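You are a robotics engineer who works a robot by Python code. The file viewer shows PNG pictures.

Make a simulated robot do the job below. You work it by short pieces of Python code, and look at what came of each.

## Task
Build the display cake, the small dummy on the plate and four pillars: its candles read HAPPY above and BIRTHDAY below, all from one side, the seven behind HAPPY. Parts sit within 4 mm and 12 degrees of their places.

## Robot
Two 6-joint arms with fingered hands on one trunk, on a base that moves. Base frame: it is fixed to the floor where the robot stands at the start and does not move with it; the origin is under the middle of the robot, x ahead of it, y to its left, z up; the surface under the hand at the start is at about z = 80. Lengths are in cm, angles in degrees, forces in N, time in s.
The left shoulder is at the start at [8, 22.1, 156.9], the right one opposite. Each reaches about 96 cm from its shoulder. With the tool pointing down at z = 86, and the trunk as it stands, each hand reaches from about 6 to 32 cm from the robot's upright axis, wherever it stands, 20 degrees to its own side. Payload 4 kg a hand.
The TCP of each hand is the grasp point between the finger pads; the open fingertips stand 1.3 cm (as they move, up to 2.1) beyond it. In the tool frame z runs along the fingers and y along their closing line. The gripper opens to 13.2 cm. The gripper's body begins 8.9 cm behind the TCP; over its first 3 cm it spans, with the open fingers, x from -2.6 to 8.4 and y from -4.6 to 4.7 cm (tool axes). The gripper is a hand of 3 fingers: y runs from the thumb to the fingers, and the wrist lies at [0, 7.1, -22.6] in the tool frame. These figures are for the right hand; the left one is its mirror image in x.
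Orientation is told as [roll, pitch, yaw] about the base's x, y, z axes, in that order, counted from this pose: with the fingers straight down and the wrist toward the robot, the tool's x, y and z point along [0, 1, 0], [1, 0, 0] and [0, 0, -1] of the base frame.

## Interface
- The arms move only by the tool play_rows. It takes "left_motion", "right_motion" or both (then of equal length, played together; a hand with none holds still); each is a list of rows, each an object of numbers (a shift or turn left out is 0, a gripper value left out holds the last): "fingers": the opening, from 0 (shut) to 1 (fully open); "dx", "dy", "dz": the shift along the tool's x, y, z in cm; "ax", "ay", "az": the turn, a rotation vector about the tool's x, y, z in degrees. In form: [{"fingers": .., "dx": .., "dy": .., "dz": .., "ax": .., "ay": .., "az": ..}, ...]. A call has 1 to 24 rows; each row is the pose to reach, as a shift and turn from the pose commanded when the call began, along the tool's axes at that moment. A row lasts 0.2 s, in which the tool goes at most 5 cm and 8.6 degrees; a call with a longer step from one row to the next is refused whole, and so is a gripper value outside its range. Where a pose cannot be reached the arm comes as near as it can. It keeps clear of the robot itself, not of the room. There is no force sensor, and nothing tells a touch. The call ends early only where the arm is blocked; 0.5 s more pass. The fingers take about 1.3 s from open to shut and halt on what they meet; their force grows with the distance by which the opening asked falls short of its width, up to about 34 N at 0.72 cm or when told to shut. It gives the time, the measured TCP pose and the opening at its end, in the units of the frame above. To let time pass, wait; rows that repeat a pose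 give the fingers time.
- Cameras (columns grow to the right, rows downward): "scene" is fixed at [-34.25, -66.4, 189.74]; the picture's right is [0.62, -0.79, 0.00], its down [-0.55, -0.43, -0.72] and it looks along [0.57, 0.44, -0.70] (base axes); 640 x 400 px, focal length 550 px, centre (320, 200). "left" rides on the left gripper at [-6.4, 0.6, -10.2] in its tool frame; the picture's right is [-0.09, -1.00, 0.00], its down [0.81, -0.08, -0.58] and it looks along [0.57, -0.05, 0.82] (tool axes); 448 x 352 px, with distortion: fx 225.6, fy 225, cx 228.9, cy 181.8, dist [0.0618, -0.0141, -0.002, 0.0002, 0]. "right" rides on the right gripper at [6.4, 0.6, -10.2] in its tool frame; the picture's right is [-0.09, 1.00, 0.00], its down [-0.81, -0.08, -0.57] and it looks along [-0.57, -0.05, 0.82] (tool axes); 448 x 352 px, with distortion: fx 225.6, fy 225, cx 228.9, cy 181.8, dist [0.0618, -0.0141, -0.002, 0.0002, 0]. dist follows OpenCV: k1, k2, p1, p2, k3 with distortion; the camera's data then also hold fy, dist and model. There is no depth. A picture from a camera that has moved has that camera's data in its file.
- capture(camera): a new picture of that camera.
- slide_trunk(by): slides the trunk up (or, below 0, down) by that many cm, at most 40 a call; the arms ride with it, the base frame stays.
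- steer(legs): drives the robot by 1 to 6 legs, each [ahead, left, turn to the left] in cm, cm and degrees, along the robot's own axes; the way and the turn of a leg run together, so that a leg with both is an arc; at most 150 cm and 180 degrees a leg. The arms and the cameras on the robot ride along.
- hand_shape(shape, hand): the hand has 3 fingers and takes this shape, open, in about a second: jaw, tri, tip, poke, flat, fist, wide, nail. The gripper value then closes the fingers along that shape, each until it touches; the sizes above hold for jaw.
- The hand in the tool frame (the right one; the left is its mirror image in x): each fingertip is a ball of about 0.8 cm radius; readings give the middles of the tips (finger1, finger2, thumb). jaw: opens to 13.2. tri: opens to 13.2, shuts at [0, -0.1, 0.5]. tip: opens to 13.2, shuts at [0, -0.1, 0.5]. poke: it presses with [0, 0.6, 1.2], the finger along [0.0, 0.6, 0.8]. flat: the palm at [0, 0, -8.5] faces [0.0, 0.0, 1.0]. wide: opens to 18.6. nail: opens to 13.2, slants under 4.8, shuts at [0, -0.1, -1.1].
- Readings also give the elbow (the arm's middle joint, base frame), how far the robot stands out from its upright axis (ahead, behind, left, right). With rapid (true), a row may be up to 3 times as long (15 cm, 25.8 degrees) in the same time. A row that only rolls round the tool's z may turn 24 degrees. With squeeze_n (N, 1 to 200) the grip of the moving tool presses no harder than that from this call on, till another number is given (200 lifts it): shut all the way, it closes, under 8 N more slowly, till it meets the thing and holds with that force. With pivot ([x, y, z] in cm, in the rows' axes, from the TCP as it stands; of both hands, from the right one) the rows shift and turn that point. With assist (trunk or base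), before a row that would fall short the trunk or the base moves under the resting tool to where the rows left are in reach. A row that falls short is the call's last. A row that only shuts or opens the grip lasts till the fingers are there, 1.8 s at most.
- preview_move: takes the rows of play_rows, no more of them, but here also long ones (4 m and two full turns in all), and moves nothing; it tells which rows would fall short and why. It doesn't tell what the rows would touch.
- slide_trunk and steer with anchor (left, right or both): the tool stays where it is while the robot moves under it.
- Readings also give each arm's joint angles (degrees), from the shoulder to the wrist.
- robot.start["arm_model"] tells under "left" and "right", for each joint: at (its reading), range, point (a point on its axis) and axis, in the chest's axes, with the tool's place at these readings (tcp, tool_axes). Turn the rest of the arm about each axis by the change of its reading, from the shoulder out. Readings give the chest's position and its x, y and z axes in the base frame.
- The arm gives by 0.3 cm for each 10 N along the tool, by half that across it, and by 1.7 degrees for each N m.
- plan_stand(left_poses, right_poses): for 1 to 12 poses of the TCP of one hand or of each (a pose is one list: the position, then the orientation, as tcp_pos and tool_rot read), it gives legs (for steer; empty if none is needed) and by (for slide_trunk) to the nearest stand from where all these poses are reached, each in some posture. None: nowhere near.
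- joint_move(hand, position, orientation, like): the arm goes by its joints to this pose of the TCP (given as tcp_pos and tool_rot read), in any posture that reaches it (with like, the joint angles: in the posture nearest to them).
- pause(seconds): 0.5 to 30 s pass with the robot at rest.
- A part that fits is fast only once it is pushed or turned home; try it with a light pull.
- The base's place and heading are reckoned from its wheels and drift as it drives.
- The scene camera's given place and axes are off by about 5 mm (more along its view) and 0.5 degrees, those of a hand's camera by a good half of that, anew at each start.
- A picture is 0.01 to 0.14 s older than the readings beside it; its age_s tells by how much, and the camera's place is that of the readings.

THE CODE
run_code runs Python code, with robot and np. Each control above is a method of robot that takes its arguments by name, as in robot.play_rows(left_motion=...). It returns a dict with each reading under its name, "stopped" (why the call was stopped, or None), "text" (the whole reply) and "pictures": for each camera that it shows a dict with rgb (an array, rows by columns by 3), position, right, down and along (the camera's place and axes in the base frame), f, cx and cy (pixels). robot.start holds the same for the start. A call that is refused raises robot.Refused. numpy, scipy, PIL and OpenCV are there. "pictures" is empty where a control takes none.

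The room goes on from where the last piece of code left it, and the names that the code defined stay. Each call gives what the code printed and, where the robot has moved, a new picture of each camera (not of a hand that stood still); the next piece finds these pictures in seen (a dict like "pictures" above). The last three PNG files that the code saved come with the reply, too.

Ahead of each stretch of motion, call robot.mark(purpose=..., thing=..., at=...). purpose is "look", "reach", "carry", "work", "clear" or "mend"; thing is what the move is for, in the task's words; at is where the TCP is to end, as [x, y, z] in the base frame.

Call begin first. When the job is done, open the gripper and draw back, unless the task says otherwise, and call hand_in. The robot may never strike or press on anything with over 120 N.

Request:
begin()

```text
The code runs in /workdir/runs/start0.
t: 0.0
left_tcp_pos: [72.86, 22.05, 103.87]
left_tool_rot: [0.0, -28.6, 0.0]
left_finger_gap: 13.2
left_shape: jaw
left_fingertips: [[-1.16, 7.35, 0.53], [1.19, 7.4, 0.5], [0.0, -7.45, 0.39]]
left_joint angles: [0.0, 36.7, 0.0, 56.7, 0.0, -104.5, 0.0]
left_elbow: [33.53, 21.84, 129.01]
right_tcp_pos: [62.75, -26.46, 98.57]
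right_tool_rot: [0.0, 0.1, -0.1]
right_finger_gap: 13.17
right_shape: jaw
right_fingertips: [[1.28, 7.44, 0.48], [-1.2, 7.4, 0.51], [0.07, -7.54, 0.39]]
right_joint angles: [4.1, 45.1, 0.0, 31.2, -2.9, -116.1, -4.4]
right_elbow: [37.02, -24.38, 133.33]
trunk travel left (down, up): [-82.2, 1.8]
robot x, y, heading: [0.05, -0.45, -0.0]
stands out: [80.7, 29.0, 29.2, 30.7]
chest position: [0.64, -0.02, 157.04]
chest axes: [[1.0, 0.0, -0.0037], [0.0, 1.0, 0.0001], [0.0037, -0.0001, 1.0]]
at 0 s; pictures: scene, right, left
```

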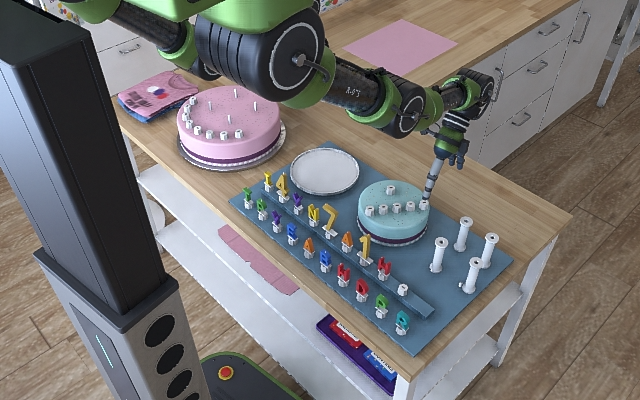

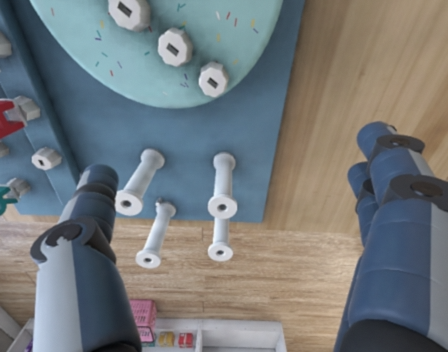

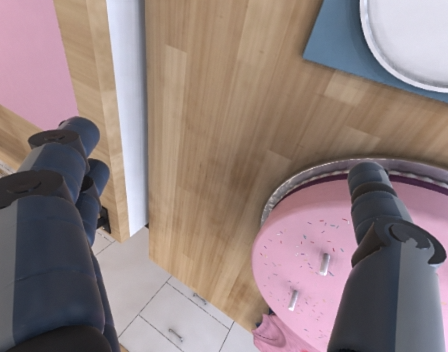

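```python
from PIL import Image
import cv2, json
S=robot.start
print(S.keys())
for k,v in S.items():
    if k not in('pictures',): print(k,':',v)
for c,p in S['pictures'].items():
    print(c,{k:v for k,v in p.items() if k!='rgb'})
def crop(p,box,s,name):
    im=Image.fromarray(p['rgb'] if isinstance(p,dict) else p).crop(box)
    im=im.resize((im.width*s,im.height*s),Image.LANCZOS); im.save(name)
crop(S['pictures']['scene'],(220,130,530,370),5,'a.png')
crop(S['pictures']['scene'],(150,60,370,210),6,'b.png')
```

```text
dict_keys(['stopped', 'text', 't', 'left_tcp_pos', 'left_tool_rot', 'left_finger_gap', 'left_shape', 'left_fingertips', 'left_joint angles', 'left_elbow', 'right_tcp_pos', 'right_tool_rot', 'right_finger_gap', 'right_shape', 'right_fingertips', 'right_joint angles', 'right_elbow', 'trunk travel left (down, up)', 'robot x, y, heading', 'stands out', 'chest position', 'chest axes', 'pictures', 'arm_model'])
stopped : None
text : t: 0.0
left_tcp_pos: [72.86, 22.05, 103.87]
left_tool_rot: [0.0, -28.6, 0.0]
left_finger_gap: 13.2
left_shape: jaw
left_fingertips: [[-1.16, 7.35, 0.53], [1.19, 7.4, 0.5], [0.0, -7.45, 0.39]]
left_joint angles: [0.0, 36.7, 0.0, 56.7, 0.0, -104.5, 0.0]
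left_elbow: [33.53, 21.84, 129.01]
right_tcp_pos: [62.75, -26.46, 98.57]
right_tool_rot: [0.0, 0.1, -0.1]
right_finger_gap: 13.17
right_shape: jaw
right_fingertips: [[1.28, 7.44, 0.48], [-1.2, 7.4, 0.51], [0.07, -7.54, 0.39]]
right_joint angles: [4.1, 45.1, 0.0, 31.2, -2.9, -116.1, -4.4]
right_elbow: [37.02, -24.38, 133.33]
trunk travel left (down, up): [-82.2, 1.8]
robot x, y, heading: [0.05, -0.45, -0.0]
stands out: [80.7, 29.0, 29.2, 30.7]
chest position: [0.64, -0.02, 157.04]
chest axes: [[1.0, 0.0, -0.0037], [0.0, 1.0, 0.0001], [0.0037, -0.0001, 1.0]]
t : 0.0
left_tcp_pos : [72.86, 22.05, 103.87]
left_tool_rot : [0.0, -28.6, 0.0]
left_finger_gap : 13.2
left_shape : jaw
left_fingertips : [[-1.16, 7.35, 0.53], [1.19, 7.4, 0.5], [0.0, -7.45, 0.39]]
left_joint angles : [0.0, 36.7, 0.0, 56.7, 0.0, -104.5, 0.0]
left_elbow : [33.53, 21.84, 129.01]
right_tcp_pos : [62.75, -26.46, 98.57]
right_tool_rot : [0.0, 0.1, -0.1]
right_finger_gap : 13.17
right_shape : jaw
right_fingertips : [[1.28, 7.44, 0.48], [-1.2, 7.4, 0.51], [0.07, -7.54, 0.39]]
right_joint angles : [4.1, 45.1, 0.0, 31.2, -2.9, -116.1, -4.4]
right_elbow : [37.02, -24.38, 133.33]
trunk travel left (down, up) : [-82.2, 1.8]
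robot x, y, heading : [0.05, -0.45, -0.0]
stands out : [80.7, 29.0, 29.2, 30.7]
chest position : [0.64, -0.02, 157.04]
chest axes : [[1.0, 0.0, -0.0037], [0.0, 1.0, 0.0001], [0.0037, -0.0001, 1.0]]
arm_model : {'left': {'at': [0.0, 36.67, 0.0, 56.65, 0.0, -104.52, 0.0], 'range': [[-107.0, 107.0], [-66.0, 124.0], [0.0, 0.0], [2.0, 147.0], [-164.0, 164.0], [-115.0, 115.0], [-172.0, 172.0]], 'point': [[7.37, 22.1, 10.4], [7.41, 22.1, 0.04], [14.16, 22.1, -8.96], [32.95, 22.1, -27.68], [44.11, 22.1, -30.79], [67.32, 22.1, -29.36], [65.99, 22.1, -36.23]], 'axis': [[-0.0037, 0.0001, 1.0], [0.0, -1.0, 0.0001], [0.0, 0.0, 0.0], [0.0, -1.0, 0.0001], [-0.9981, 0.0, -0.0617], [0.0, -1.0, 0.0001], [0.1906, 0.0001, 0.9817]], 'slides': [False, False, False, False, False, False, False], 'tcp': [72.08, 22.1, -52.51], 'tool_axes': [[0.0, 1.0, -0.0001], [0.8745, 0.0, 0.485], [0.485, -0.0001, -0.8745]]}, 'right': {'at': [4.1, 45.12, 0.0, 31.18, -2.92, -116.07, -4.43], 'range': [[-107.0, 107.0], [-66.0, 124.0], [0.0, 0.0], [2.0, 147.0], [-164.0, 164.0], [-115.0, 115.0], [-172.0, 172.0]], 'point': [[7.37, -22.06, 10.41], [7.41, -22.06, 0.04], [15.39, -22.63, -7.86], [36.68, -24.16, -23.62], [46.41, -24.85, -29.86], [68.97, -26.47, -35.28], [64.5, -26.47, -40.67]], 'axis': [[0.0037, -0.0001, -1.0], [-0.0715, -0.9974, -0.0001], [0.0, 0.0, 0.0], [-0.0715, -0.9974, -0.0001], [0.97, -0.0695, -0.2331], [-0.0596, -0.997, 0.0493], [-0.6381, 0.0, -0.77]], 'slides': [False, False, False, False, False, False, False], 'tcp': [62.04, -26.47, -57.88], 'tool_axes': [[0.0, 1.0, 0.0], [1.0, 0.0, 0.0061], [0.0061, 0.0, -1.0]]}}
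scene {'position': array([-34.25, -66.4 , 189.74]), 'right': array([ 0.6169, -0.7871,  0.    ]), 'down': array([-0.5471, -0.4288, -0.7189]), 'along': array([ 0.5658,  0.4435, -0.6951]), 'f': 549.5, 'cx': 320.0, 'cy': 200.0, 'age_s': 0.053}
right {'position': array([ 63.65, -20.2 , 108.62]), 'right': array([ 0.9958, -0.0918, -0.0017]), 'down': array([-0.0742, -0.8146,  0.5753]), 'along': array([-0.0542, -0.5727, -0.8179]), 'f': 225.6, 'cx': 228.9, 'cy': 181.8, 'fy': 225.0, 'dist': array([ 0.0618, -0.0141, -0.002 ,  0.0002,  0.    ]), 'model': 'radial', 'age_s': 0.029}
left {'position': array([ 68.42,  15.62, 112.93]), 'right': array([-0.8743, -0.0915, -0.4765]), 'down': array([-0.3411,  0.8143,  0.4696]), 'along': array([ 0.3451,  0.5732, -0.7433]), 'f': 225.6, 'cx': 228.9, 'cy': 181.8, 'fy': 225.0, 'dist': array([ 0.0618, -0.0141, -0.002 ,  0.0002,  0.    ]), 'model': 'radial', 'age_s': 0.049}
at 0 s; pictures: a.png, b.png
```

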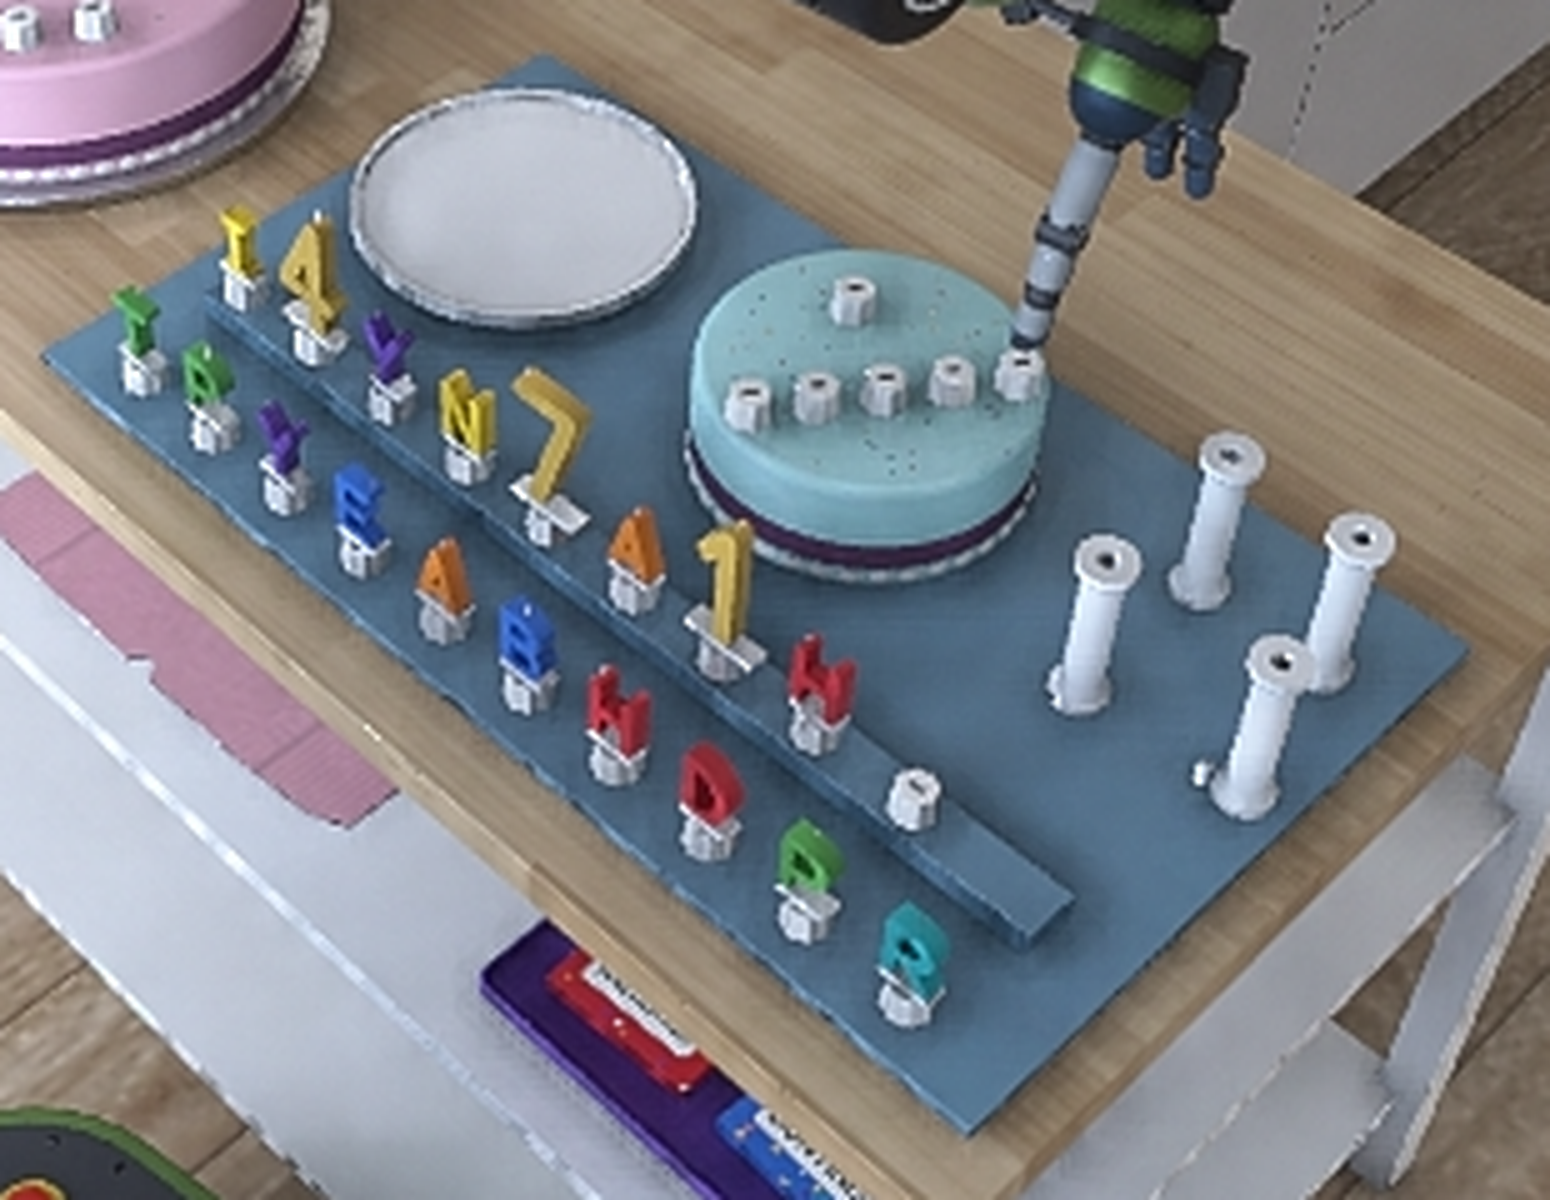

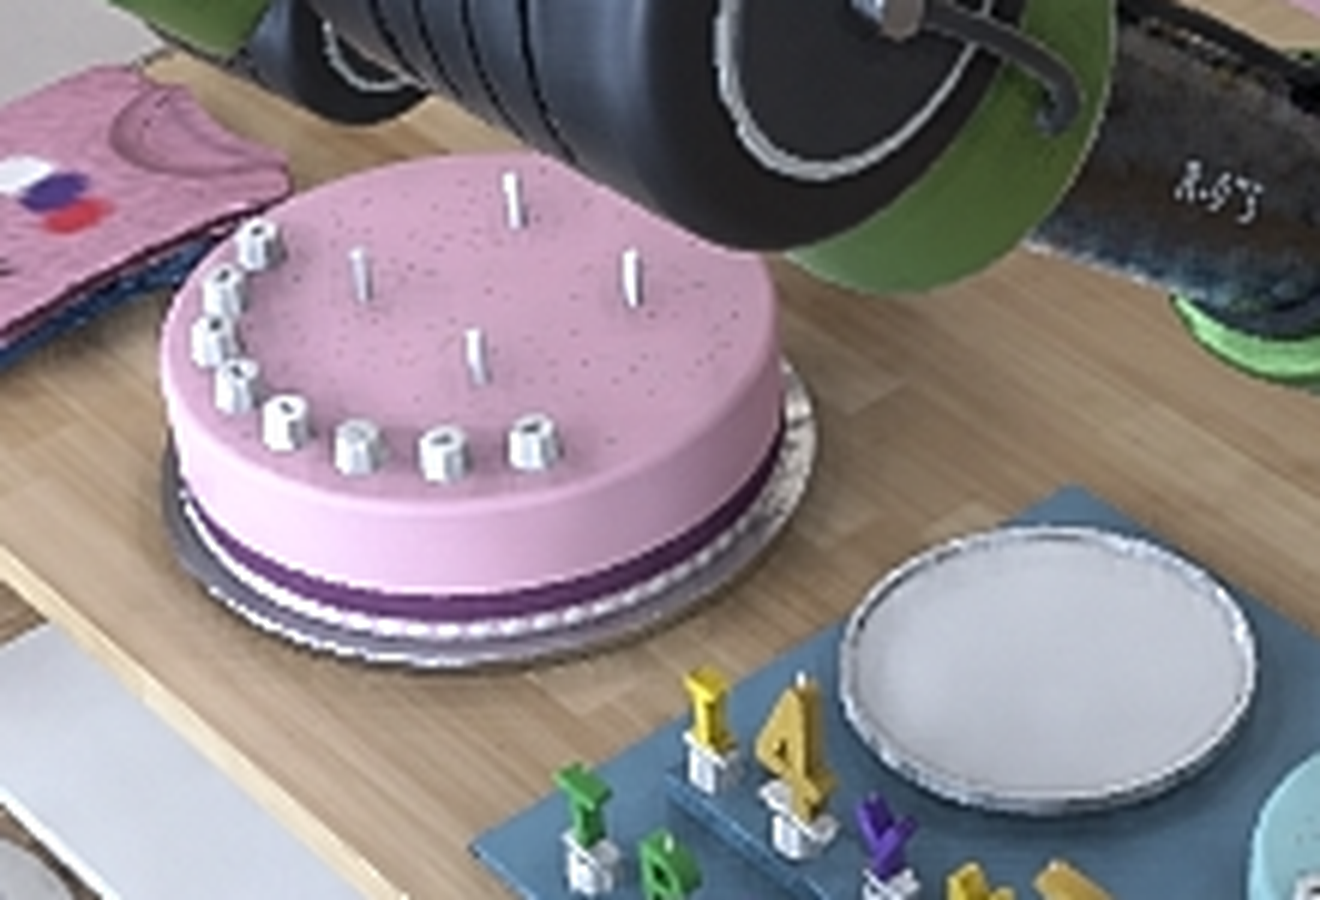

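```python
from scipy.spatial.transform import Rotation as Rot
from scipy.optimize import least_squares
np.set_printoptions(precision=2,suppress=True,linewidth=160)
R0=np.array([[0,1,0],[1,0,0],[0,0,-1.]]).T
def rpy2R(r): return Rot.from_euler('xyz',r,degrees=True).as_matrix()@R0
def R2rpy(R): return Rot.from_matrix(R@R0.T).as_euler('xyz',degrees=True)
def camR(p): return np.array([p['right'],p['down'],p['along']]).T
def Kd(p):
    K=np.array([[p['f'],0,p['cx']],[0,p.get('fy',p['f']),p['cy']],[0,0,1.]])
    return K,np.array(p.get('dist',np.zeros(5)),float)
def ray(p,uv):
    K,d=Kd(p); n=cv2.undistortPoints(np.array([[uv]],float),K,d)[0,0]
    v=camR(p)@np.array([n[0],n[1],1]); return np.array(p['position'],float),v/np.linalg.norm(v)
def onz(p,uv,z):
    o,v=ray(p,uv); return o+v*(z-o[2])/v[2]
def proj(p,X):
    X=np.atleast_2d(np.array(X,float)); K,d=Kd(p)
    Xc=(X-p['position'])@camR(p)
    x=Xc[:,0]/Xc[:,2]; y=Xc[:,1]/Xc[:,2]; r2=x*x+y*y
    f=1+d[0]*r2+d[1]*r2*r2+d[4]*r2**3
    xd=x*f+2*d[2]*x*y+d[3]*(r2+2*x*x); yd=y*f+d[2]*(r2+2*y*y)+2*d[3]*x*y
    return np.c_[K[0,0]*xd+K[0,2],K[1,1]*yd+K[1,2]]
def tri(obs):
    A=np.zeros((3,3));b=np.zeros(3)
    rs=[ray(p,uv) for p,uv in obs]
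    for o,v in rs:
        M=np.eye(3)-np.outer(v,v);A+=M;b+=M@o
    X=np.linalg.solve(A,b)
    return X,[round(float(np.linalg.norm(np.cross(X-o,v))),2) for o,v in rs]
sc0=S['pictures']['scene'];r0=S['pictures']['right'];l0=S['pictures']['left']
A=lambda x,y:(220+x/5-.5,130+y/5-.5)
B=lambda x,y:(150+x/6-.5,60+y/6-.5)
for n,uv,z in [('mat1',A(43,357),80.3),('mat2',A(543,55),80.3),('mat3',A(1470,650),80.3),('mat4',A(970,1132),80.3),
 ('plateL',A(350,205),81.5),('plateR',A(698,205),81.5),('plateT',A(524,88),81.5),('plateB',A(524,322),81.5),
 ('pil1',A(1080,690),80.5),('pil2',A(1198,587),80.5),('pil3',A(1325,672),80.5),('pil4',A(1245,795),80.5),
 ('pinkL',B(162,350),87),('pinkR',B(778,310),87),('T',A(142,385),80.5),('R',A(905,1015),80.5)]:
    print(n,onz(sc0,uv,z))
for n,a,b in [('p1top',A(1107,560),(128,204)),('p2top',A(1231,457),(222,207)),('p3top',A(1361,538),(220,253)),('p4top',A(1283,662),(148,260)),
   ('s5',A(1021,360),(212,82)),('s4',A(953,368),(172,49)),('s3',A(884,377),(124,10)),('empty',A(915,785),(42,161)),('mat3',A(1470,650),(263,221))]:
    print(n,*tri([(sc0,a),(r0,b)]))
crop(r0,(0,0,448,352),3,'a.png');crop(l0,(0,0,448,352),3,'b.png')
```

```text
mat1 [38.32 23.89 80.3 ]
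mat2 [78.18 18.41 80.3 ]
mat3 [ 68.23 -49.42  80.3 ]
mat4 [ 28.51 -43.53  80.3 ]
plateL [58.23 17.72 81.5 ]
plateR [71.11  1.28 81.5 ]
plateT [73.54 16.37 81.5 ]
plateB [56.6   3.24 81.5 ]
pil1 [ 53.36 -34.97  80.5 ]
pil2 [ 63.27 -36.41  80.5 ]
pil3 [ 62.11 -44.23  80.5 ]
pil4 [ 52.56 -44.61  80.5 ]
pinkL [50.81 58.29 87.  ]
pinkR [73.73 35.   87.  ]
T [40.02 17.7  80.5 ]
R [ 31.69 -38.12  80.5 ]
p1top [ 52.28 -34.75  91.1 ] [0.47, 0.47]
p2top [ 61.86 -36.25  91.05] [0.63, 0.63]
p3top [ 60.79 -43.78  91.03] [0.63, 0.63]
p4top [ 51.57 -44.23  91.01] [0.61, 0.61]
s5 [ 62.29 -24.19  90.56] [0.51, 0.51]
s4 [ 59.77 -21.81  90.58] [0.36, 0.36]
s3 [ 57.21 -19.44  90.48] [0.21, 0.21]
empty [ 40.18 -32.47  84.39] [0.36, 0.36]
mat3 [ 67.31 -49.24  80.56] [0.56, 0.56]
at 0 s; pictures: a.png, b.png
```

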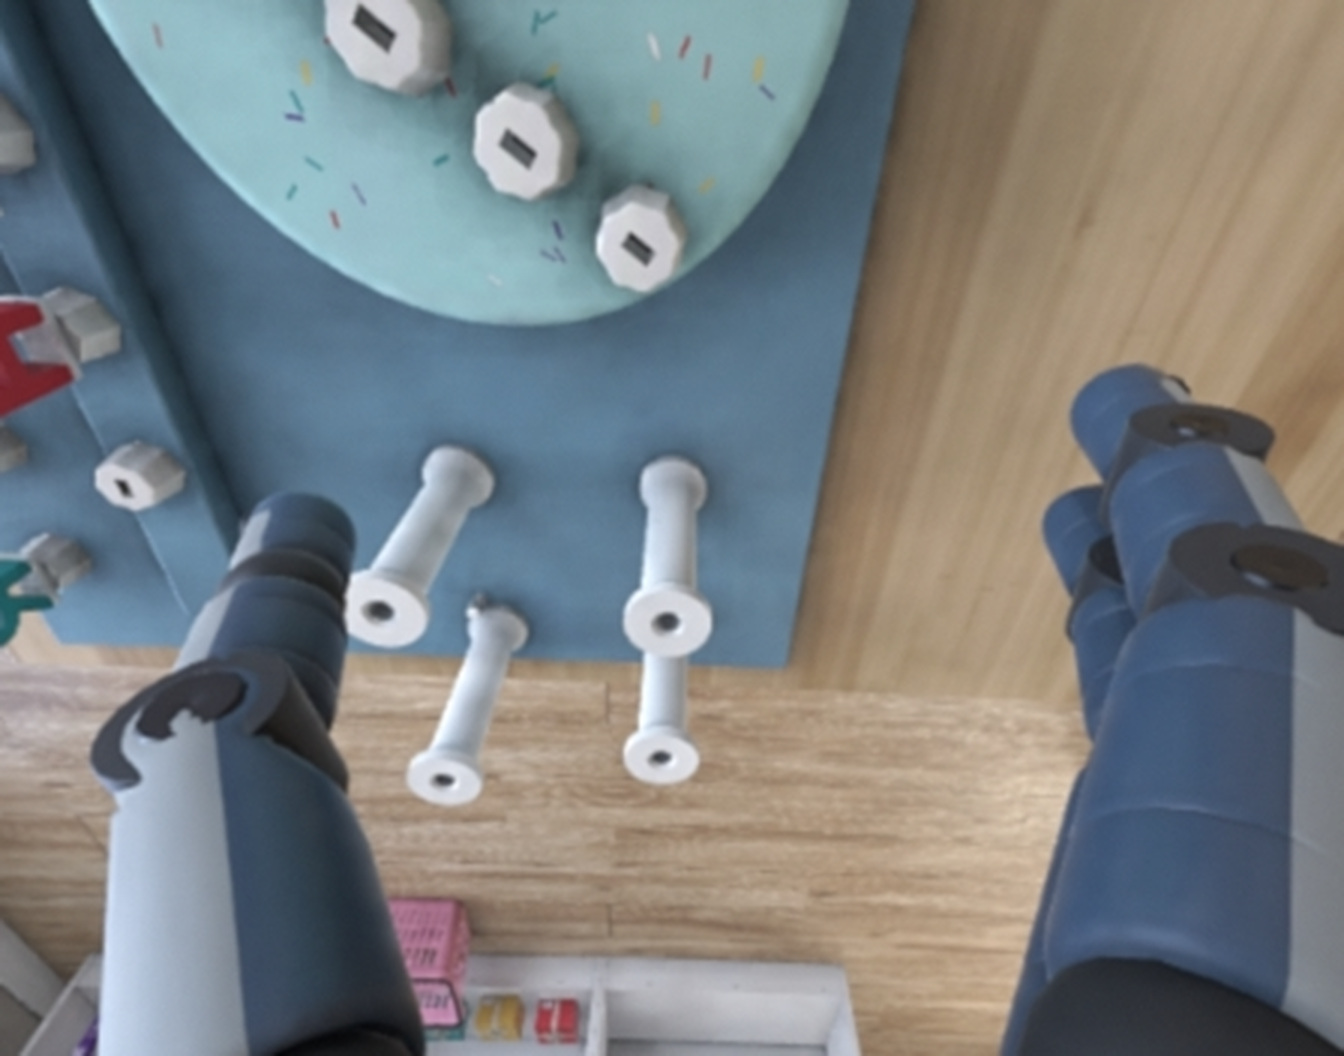

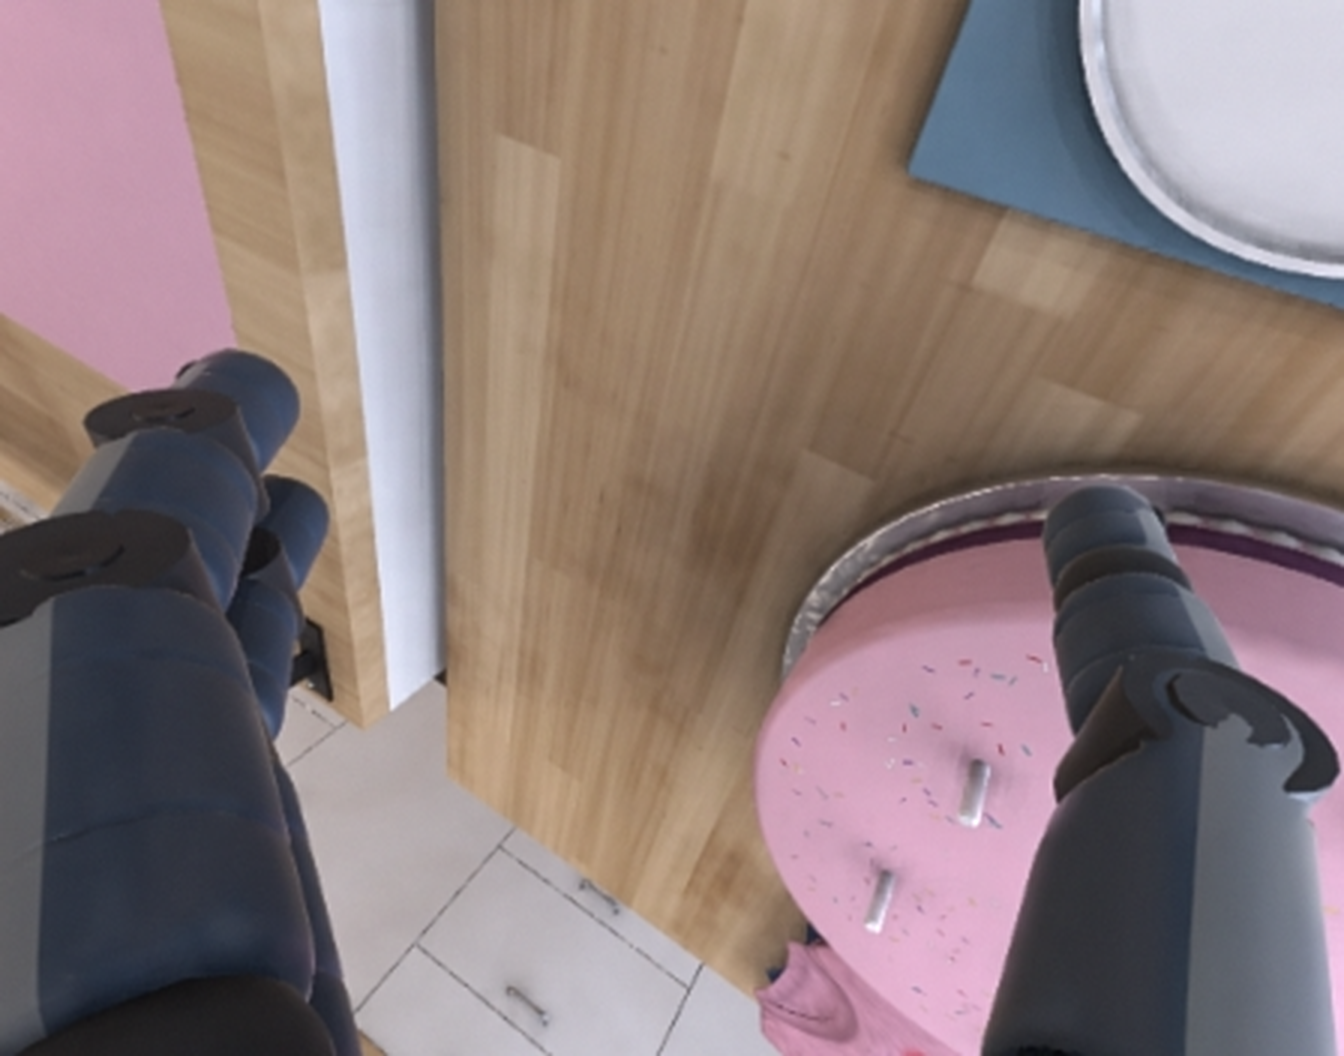

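```python
AM=S['arm_model']
def rod(a,t):
    return Rot.from_rotvec(np.array(a)*np.radians(t)).as_matrix()
def fk(h,q,pts=False):
    m=AM[h];R=np.eye(3);t=np.zeros(3);P=[]
    for i in range(7):
        a=np.array(m['axis'][i],float);p=np.array(m['point'][i],float)
        P.append(R@p+t)
        if i==2: continue
        a/=np.linalg.norm(a);Ri=rod(a,q[i]-m['at'][i])
        t=t+R@(p-Ri@p);R=R@Ri
    T=np.array(m['tool_axes']).T
    U,_,V=np.linalg.svd(T);T=U@V
    out=(R@np.array(m['tcp'])+t,R@T)
    return out+(np.array(P),) if pts else out
for h in('left','right'):
    p,R,P=fk(h,AM[h]['at'],True)
    print(h,p,'wrist in tool',(P[5]-p)@R,'j7 axis in tool',np.array(AM[h]['axis'][6])@R,(P[6]-p)@R)
# scene measurements
def circfit(P):
    P=np.array(P)[:,:2];A_=np.c_[2*P,np.ones(len(P))];s=np.linalg.lstsq(A_,(P**2).sum(1),rcond=None)[0]
    r=np.sqrt(s[2]+s[0]**2+s[1]**2);return s[:2],r,np.linalg.norm(P-s[:2],axis=1)-r
for n,a,b in [('pegR top',B(631,252),(971/3,822/3)),('pegR bot',B(634,303),(981/3,763/3)),('pegF top',B(511,176),(875/3,927/3)),('pegF bot',B(517,225),(887/3,874/3)),('mat2',A(543,55),(909/3,176/3))]:
    print(n,*tri([(sc0,a),(l0,b)]))
H8=[B(258,232),B(222,277),B(210,327),B(234,372),B(285,405),B(357,432),B(443,438),B(533,428)]
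H8=np.array([onz(sc0,u,90.5) for u in H8]);print(H8,circfit(H8),np.linalg.norm(np.diff(H8,axis=0),axis=1))
PG=np.array([onz(sc0,u,91.5) for u in [B(631,252),B(511,176),B(359,250),B(474,331)]]);print(PG,PG.mean(0))
D=[A(694,360),A(720,300),A(790,260),A(870,249),A(950,262),A(1010,300),A(1048,380),A(1010,450),A(940,485),A(860,490),A(780,470),A(715,420)]
print('dummy',circfit([onz(sc0,u,88.5) for u in D]))
D=[A(350,205),A(380,140),A(450,98),A(524,88),A(600,100),A(670,145),A(698,205),A(670,265),A(600,308),A(524,320),A(450,308),A(380,265)]
print('plate',circfit([onz(sc0,u,82.5) for u in D]))
print(np.array([onz(sc0,u,90.5) for u in [A(748,392),A(817,385),A(884,377),A(953,368),A(1021,360),A(854,287)]]))
D=[(92,0),(150,103),(250,213),(400,303),(520,325),(650,293),(760,210),(830,80),(848,0)]
print('dummy r',circfit([onz(r0,(x/3,y/3),88.3) for x,y in D]))
crop(sc0,(280,135,375,210),14,'a.png');crop(sc0,(235,160,345,275),12,'b.png');crop(sc0,(310,220,420,345),11,'c.png')
```

```text
left [ 72.08  22.1  -52.51] wrist in tool [ -0.     7.07 -22.55] j7 axis in tool [ 0.    0.64 -0.77] [ -0.     2.57 -17.19]
right [ 62.04 -26.47 -57.88] wrist in tool [  0.     7.07 -22.56] j7 axis in tool [ 0.   -0.64  0.77] [  0.     2.56 -17.19]
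pegR top [64.72 36.48 94.83] [0.02, 0.02]
pegR bot [64.75 36.71 91.66] [0.04, 0.04]
pegF top [65.96 46.12 94.59] [0.29, 0.29]
pegF bot [66.06 46.26 91.63] [0.14, 0.14]
mat2 [75.73 17.81 82.  ] [1.0, 1.0]
[[58.31 58.22 90.5 ]
 [54.26 56.56 90.5 ]
 [50.8  53.64 90.5 ]
 [48.9  49.71 90.5 ]
 [48.57 45.59 90.5 ]
 [49.24 41.11 90.5 ]
 [51.53 37.39 90.5 ]
 [54.87 34.46 90.5 ]] (array([61.24, 45.77]), np.float64(12.879626300090807), array([-0.08, -0.02,  0.19,  0.08, -0.21, -0.01, -0.06,  0.1 ])) [4.38 4.52 4.37 4.13 4.53 4.37 4.45]
[[68.2  40.12 91.5 ]
 [69.53 50.22 91.5 ]
 [59.5  51.52 91.5 ]
 [58.03 41.55 91.5 ]] [63.82 45.85 91.5 ]
dummy (array([ 59.46, -17.65]), np.float64(9.247194420549201), array([ 0.08, -0.1 , -0.28, -0.12,  0.27,  0.17,  0.01, -0.2 , -0.11, -0.04,  0.14,  0.17]))
plate (array([64.23,  9.18]), np.float64(10.406154640434226), array([-0.06, -0.11,  0.13,  0.11,  0.07, -0.18, -0.03, -0.08,  0.08,  0.15,  0.06, -0.15]))
[[ 51.99 -14.77  90.5 ]
 [ 54.6  -17.27  90.5 ]
 [ 57.22 -19.66  90.5 ]
 [ 59.98 -22.11  90.5 ]
 [ 62.66 -24.57  90.5 ]
 [ 62.03 -14.72  90.5 ]]
dummy r (array([ 58.93, -17.33]), np.float64(8.812631028613227), array([-0.13,  0.08,  0.12,  0.  , -0.08, -0.11,  0.12,  0.07, -0.08]))
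at 0 s; pictures: a.png, b.png, c.png
```

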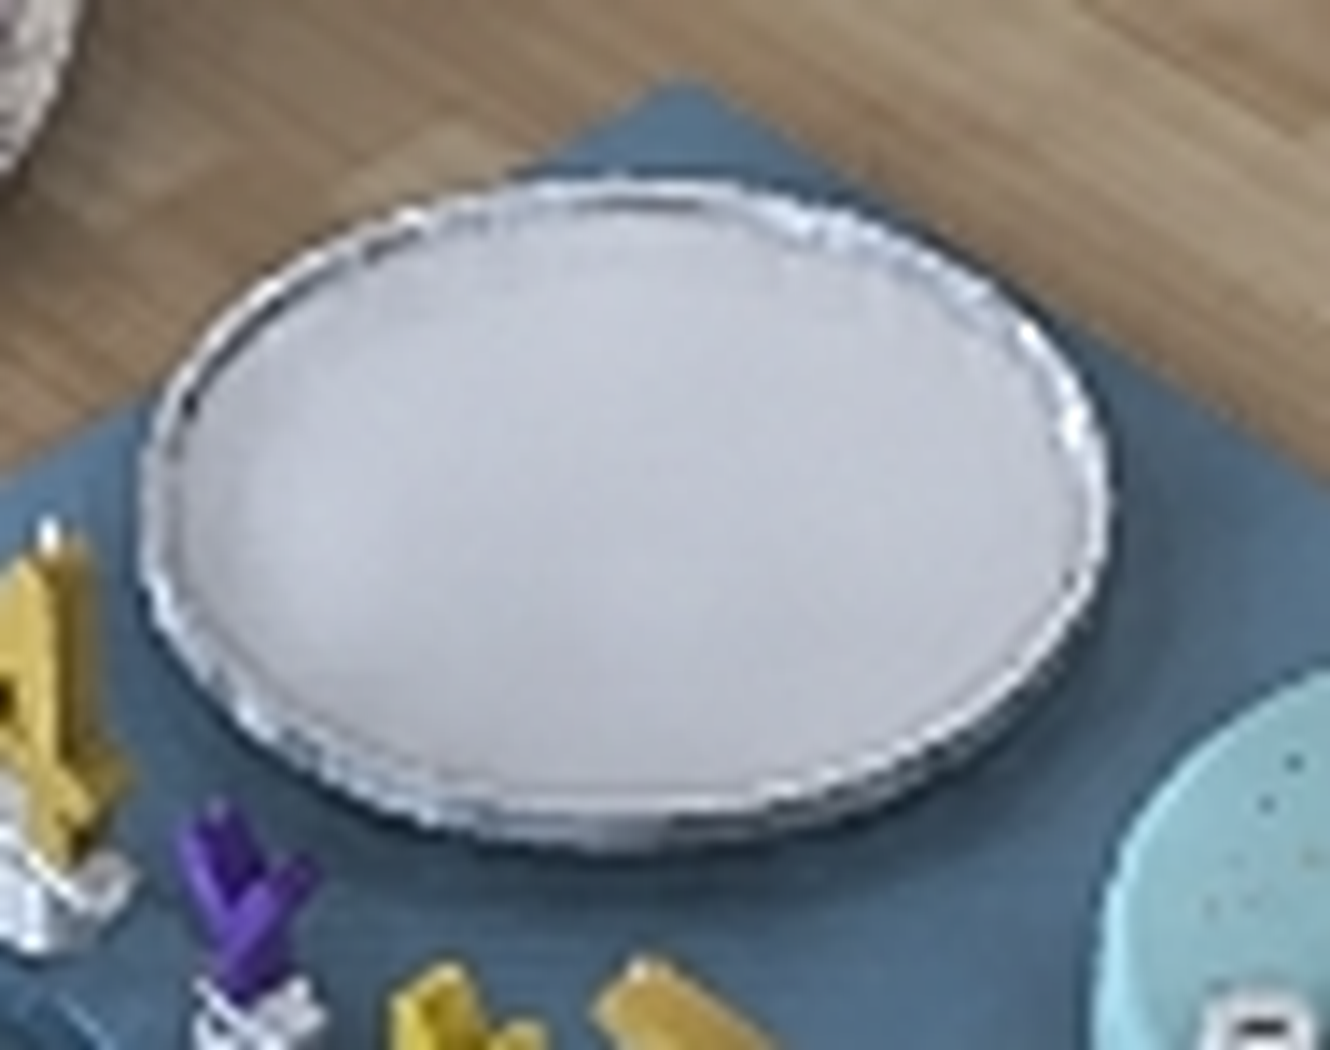

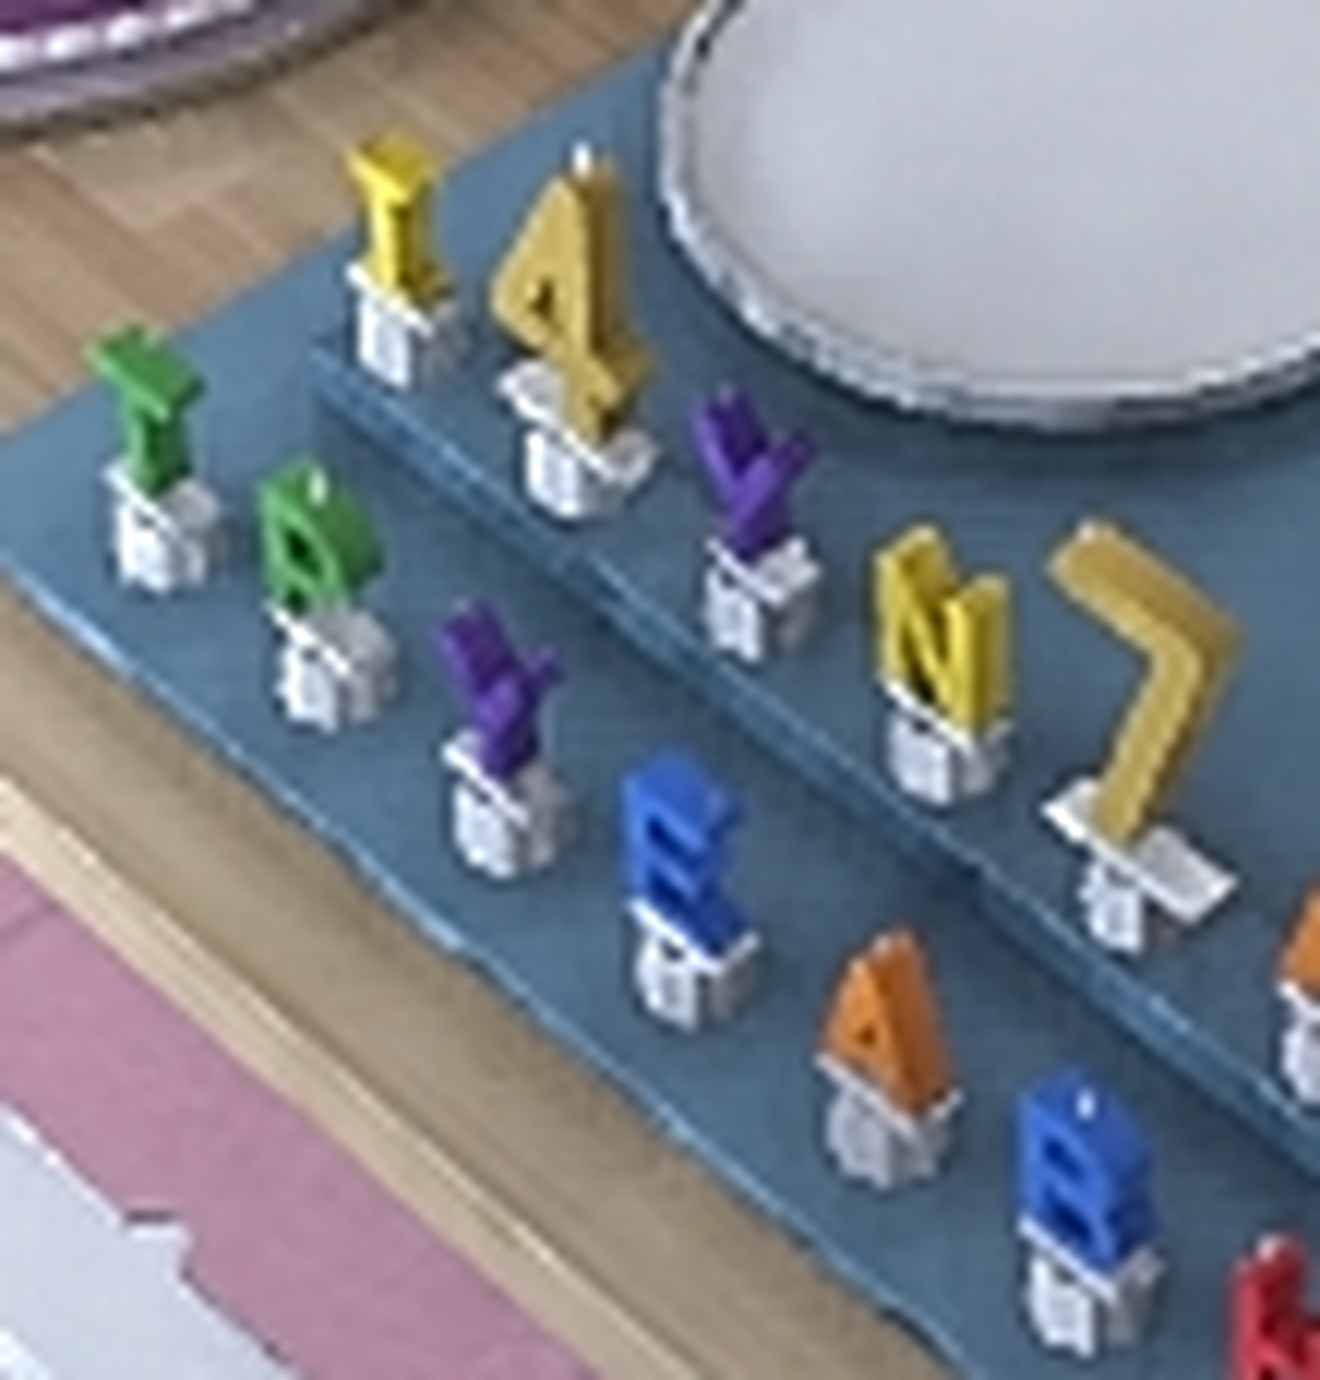

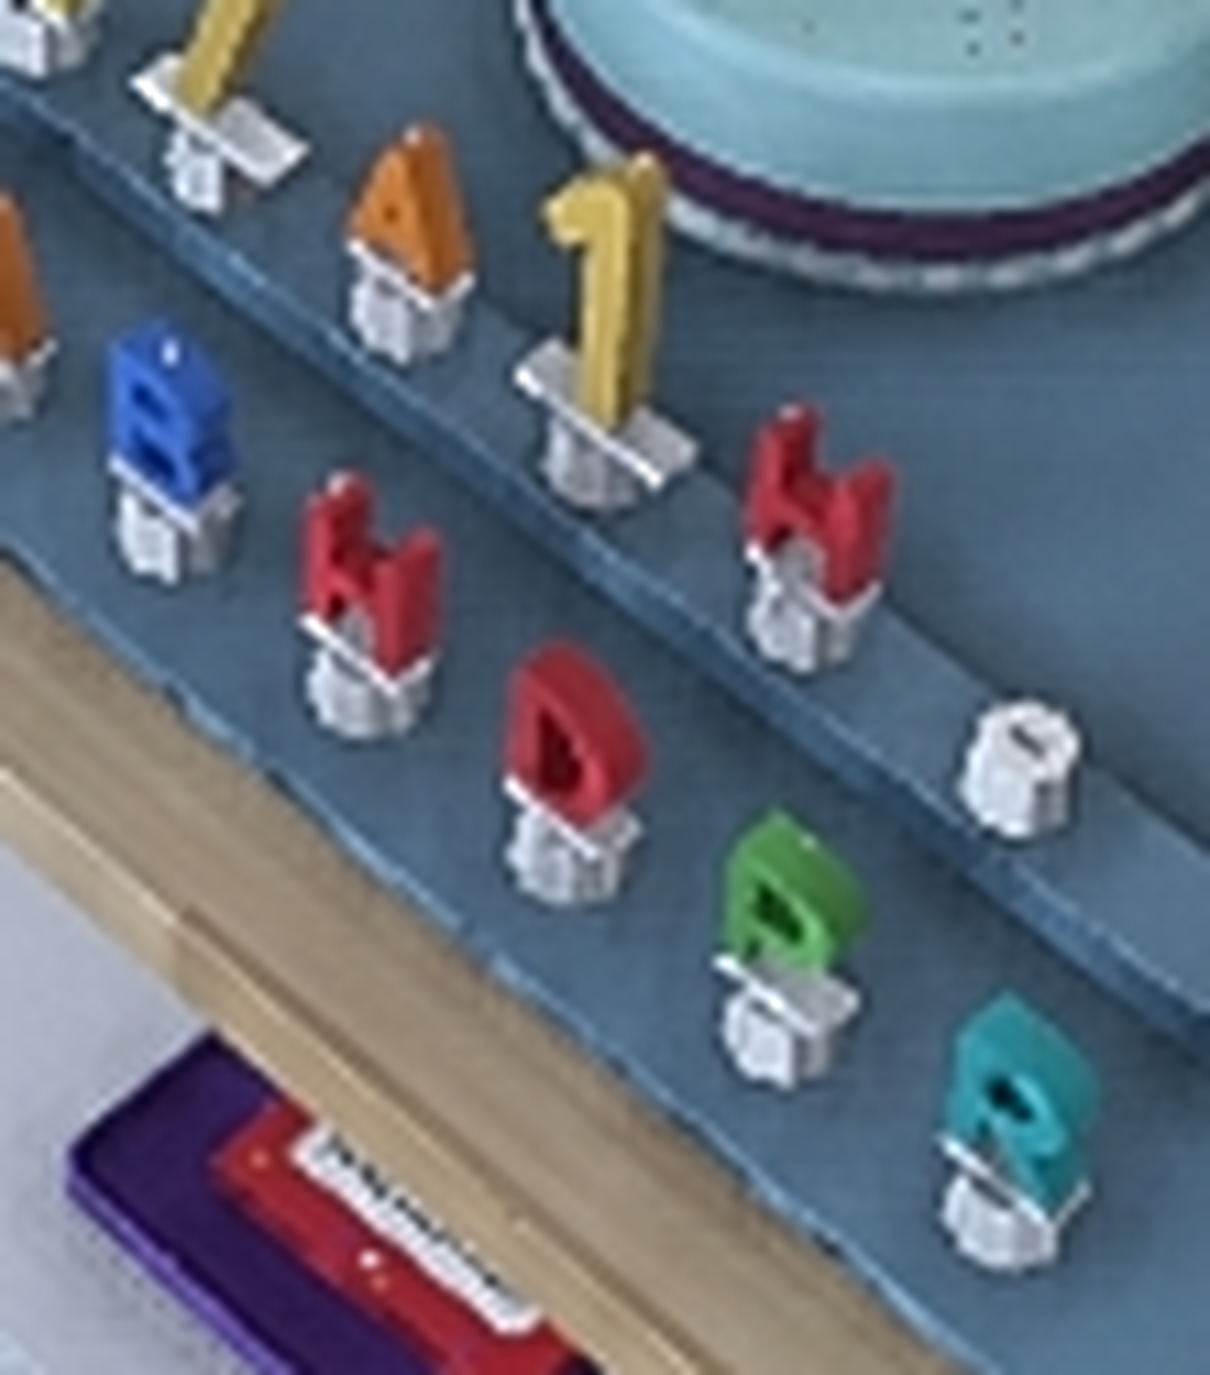

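```python
IDX=[0,1,3,4,5,6]
def chest_of(base=(0,0,0),z=157.04):
    Rb=rod([0,0,1],base[2]);return np.array([base[0],base[1],0])+Rb@np.array([0.64,-0.02,0])+[0,0,z],Rb@rod([0,1,0],0.21)
def ik(h,p,R,ch,q0=None,lim=True):
    c,Rc=ch;pl=Rc.T@(np.array(p)-c);Rl=Rc.T@R
    rg=np.array(AM[h]['range'])[IDX]
    q0=np.array(AM[h]['at'] if q0 is None else q0,float)
    def f(x):
        q=np.zeros(7);q[IDX]=x;pp,RR=fk(h,q)
        return np.r_[pp-pl,20*Rot.from_matrix(RR@Rl.T).as_rotvec()]
    lo,hi=(rg[:,0],rg[:,1]) if lim else (np.array([-200,-100,2,-300,-170,-300]),np.array([200,170,160,300,170,300]))
    r=least_squares(f,np.clip(q0[IDX],lo+.1,hi-.1),bounds=(lo,hi),xtol=1e-5,ftol=1e-6,max_nfev=60)
    q=np.zeros(7);q[IDX]=r.x;return q,np.linalg.norm(r.fun)
Y=lambda a:rpy2R([0,0,a])
YR=-8.5;ua=np.array([np.cos(np.radians(YR)),np.sin(np.radians(YR)),0]);ul=np.array([-ua[1],ua[0],0])
back=lambda i:np.array([40.18,-32.47,84.39])+ul*6.2*(8-i)
front=lambda i:back(i)-ua*7.7-[0,0,2]
tg={'Hb':(back(7)+[0,0,3],YR),'Hf':(front(6)+[0,0,3],YR),'Ab':(back(5)+[0,0,2],YR),'P8':(front(8)+[0,0,3],YR),'P1':(front(1)+[0,0,3],YR),'Yb':(back(2)+[0,0,3],YR),'7':(back(4)+[0,0,6],YR),
's1':([52,-14.8,93],47),'s3':([57.2,-19.5,93],47),'s5':([62.3,-24.2,93.5],47),'s7':([62,-14.7,96.5],47)}
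for z in(157,153,149):
    print(z)
    for n,(p,y) in tg.items():
        out=[]
        for dz in(0,9):
            q,e=ik('right',np.array(p)+[0,0,dz],Y(y),chest_of(z=z),lim=False);out+=[q[IDX].round(0),round(e,1)]
        print('  ',n,*out)
for uv in[(202,362),(222,351),(245,356),(270,375),(297,399),(226,373)]:
    print(uv,[onz(sc0,uv,z)[:2] for z in(15,25,35)])
print('table',onz(sc0,(413,378),80),onz(sc0,(118,133),80),onz(sc0,(572,214),80))
crop(sc0,(100,150,420,400),4,'a.png')
```

```text
157
   Hb [   8.    6.   74.    1. -119.    1.] 0.0 [   8.    3.   92.    1. -135.    1.] 0.0
   Hf [  -3.   -4.   81.    8. -116.   13.] 0.0 [  -3.   -7.  100.   10. -131.   16.] 0.0
   Ab [  -9.   10.   67.   13. -114.   19.] 0.0 [  -9.    7.   86.   15. -130.   24.] 0.0
   P8 [  18.   -5.   82.   -7. -116.  -10.] 0.0 [  18.   -8.  100.   -8. -132.  -13.] 0.0
   P1 [-41.  27.  39.  29. -94.  44.] 0.0 [ -41.   20.   67.   32. -112.   54.] 0.0
   Yb [ -30.   27.   42.   24. -102.   36.] 0.0 [ -30.   21.   67.   27. -119.   45.] 0.0
   7 [ -17.   12.   71.   18. -119.   29.] 0.0 [ -17.   10.   88.   22. -133.   36.] 0.0
   s1 [ -14.   21.   63.  -23. -117.  -37.] 0.0 [ -14.   19.   80.  -27. -131.  -45.] 0.0
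   s3 [  -8.   30.   49.  -25. -109.  -41.] 0.0 [  -8.   26.   69.  -29. -125.  -49.] 0.0
   s5 [ -3.  46.  20. -27. -96. -40.] 0.0 [  -3.   36.   55.  -30. -118.  -52.] 0.0
   s7 [ -12.   43.   31.  -23. -107.  -35.] 0.0 [ -12.   37.   57.  -27. -125.  -44.] 0.0
153
   Hb [   8.    4.   82.    1. -126.    1.] 0.0 [   8.    4.   98.    1. -142.    2.] 0.0
   Hf [  -3.   -6.   90.    9. -123.   14.] 0.0 [  -3.   -7.  106.   11. -138.   18.] 0.0
   Ab [  -9.    8.   76.   13. -122.   21.] 0.0 [  -9.    7.   93.   17. -137.   26.] 0.0
   P8 [  18.   -7.   90.   -7. -123.  -11.] 0.0 [  18.   -8.  107.   -9. -138.  -14.] 0.0
   P1 [ -41.   22.   54.   30. -103.   49.] 0.0 [ -41.   19.   75.   33. -118.   59.] 0.0
   Yb [ -30.   24.   56.   25. -111.   40.] 0.0 [ -30.   21.   75.   29. -125.   49.] 0.0
   7 [ -17.   10.   79.   20. -125.   32.] 0.0 [ -17.   11.   94.   25. -139.   40.] 0.0
   s1 [ -14.   19.   71.  -25. -123.  -40.] 0.0 [ -14.   20.   86.  -30. -137.  -49.] 0.0
   s3 [  -8.   27.   59.  -27. -117.  -45.] 0.0 [  -8.   27.   75.  -32. -130.  -54.] 0.0
   s5 [  -3.   38.   42.  -28. -109.  -46.] 0.0 [  -3.   35.   62.  -32. -124.  -56.] 0.0
   s7 [ -12.   39.   46.  -24. -117.  -40.] 0.0 [ -12.   37.   63.  -29. -131.  -48.] 0.0
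149
   Hb [   8.    3.   90.    1. -133.    1.] 0.0 [   8.    4.  104.    1. -148.    2.] 0.0
   Hf [  -3.   -7.   98.   10. -130.   16.] 0.0 [  -3.   -7.  112.   13. -144.   20.] 0.0
   Ab [  -9.    7.   84.   15. -129.   23.] 0.0 [  -9.    7.   99.   19. -143.   29.] 0.0
   P8 [  18.   -7.   98.   -8. -130.  -13.] 0.0 [  18.   -7.  113.  -11. -145.  -16.] 0.0
   P1 [ -41.   20.   64.   31. -110.   53.] 0.0 [ -41.   19.   81.   36. -123.   63.] 0.0
   Yb [ -30.   22.   65.   27. -118.   44.] 0.0 [ -30.   21.   81.   32. -131.   53.] 0.0
   7 [ -17.   10.   87.   22. -132.   35.] 0.0 [ -17.   12.   99.   29. -145.   44.] 0.0
   s1 [ -14.   19.   78.  -27. -130.  -44.] 0.0 [ -14.   21.   90.  -34. -142.  -54.] 0.0
   s3 [  -8.   27.   67.  -29. -123.  -48.] 0.0 [  -8.   28.   80.  -35. -135.  -58.] 0.0
   s5 [  -3.   36.   52.  -30. -116.  -51.] 0.0 [  -3.   36.   68.  -35. -129.  -60.] 0.0
   s7 [ -12.   37.   55.  -26. -124.  -44.] 0.0 [ -12.   38.   68.  -32. -136.  -53.] 0.0
(202, 362) [array([18.16, 27.25]), array([15.16, 21.89]), array([12.16, 16.53])]
(222, 351) [array([25.54, 24.83]), array([22.12, 19.61]), array([18.7 , 14.39])]
(245, 356) [array([29.16, 17.01]), array([25.53, 12.23]), array([21.9 ,  7.46])]
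(270, 375) [array([29.18,  5.19]), array([25.55,  1.09]), array([21.92, -3.01])]
(297, 399) [array([28.27, -7.66]), array([ 24.69, -11.03]), array([ 21.11, -14.39])]
(226, 373) [array([20.37, 17.64]), array([17.25, 12.83]), array([14.12,  8.02])]
table [ 24.05 -46.13  80.  ] [39.05 75.44 80.  ] [ 94.16 -55.38  80.  ]
at 0 s; pictures: a.png
```

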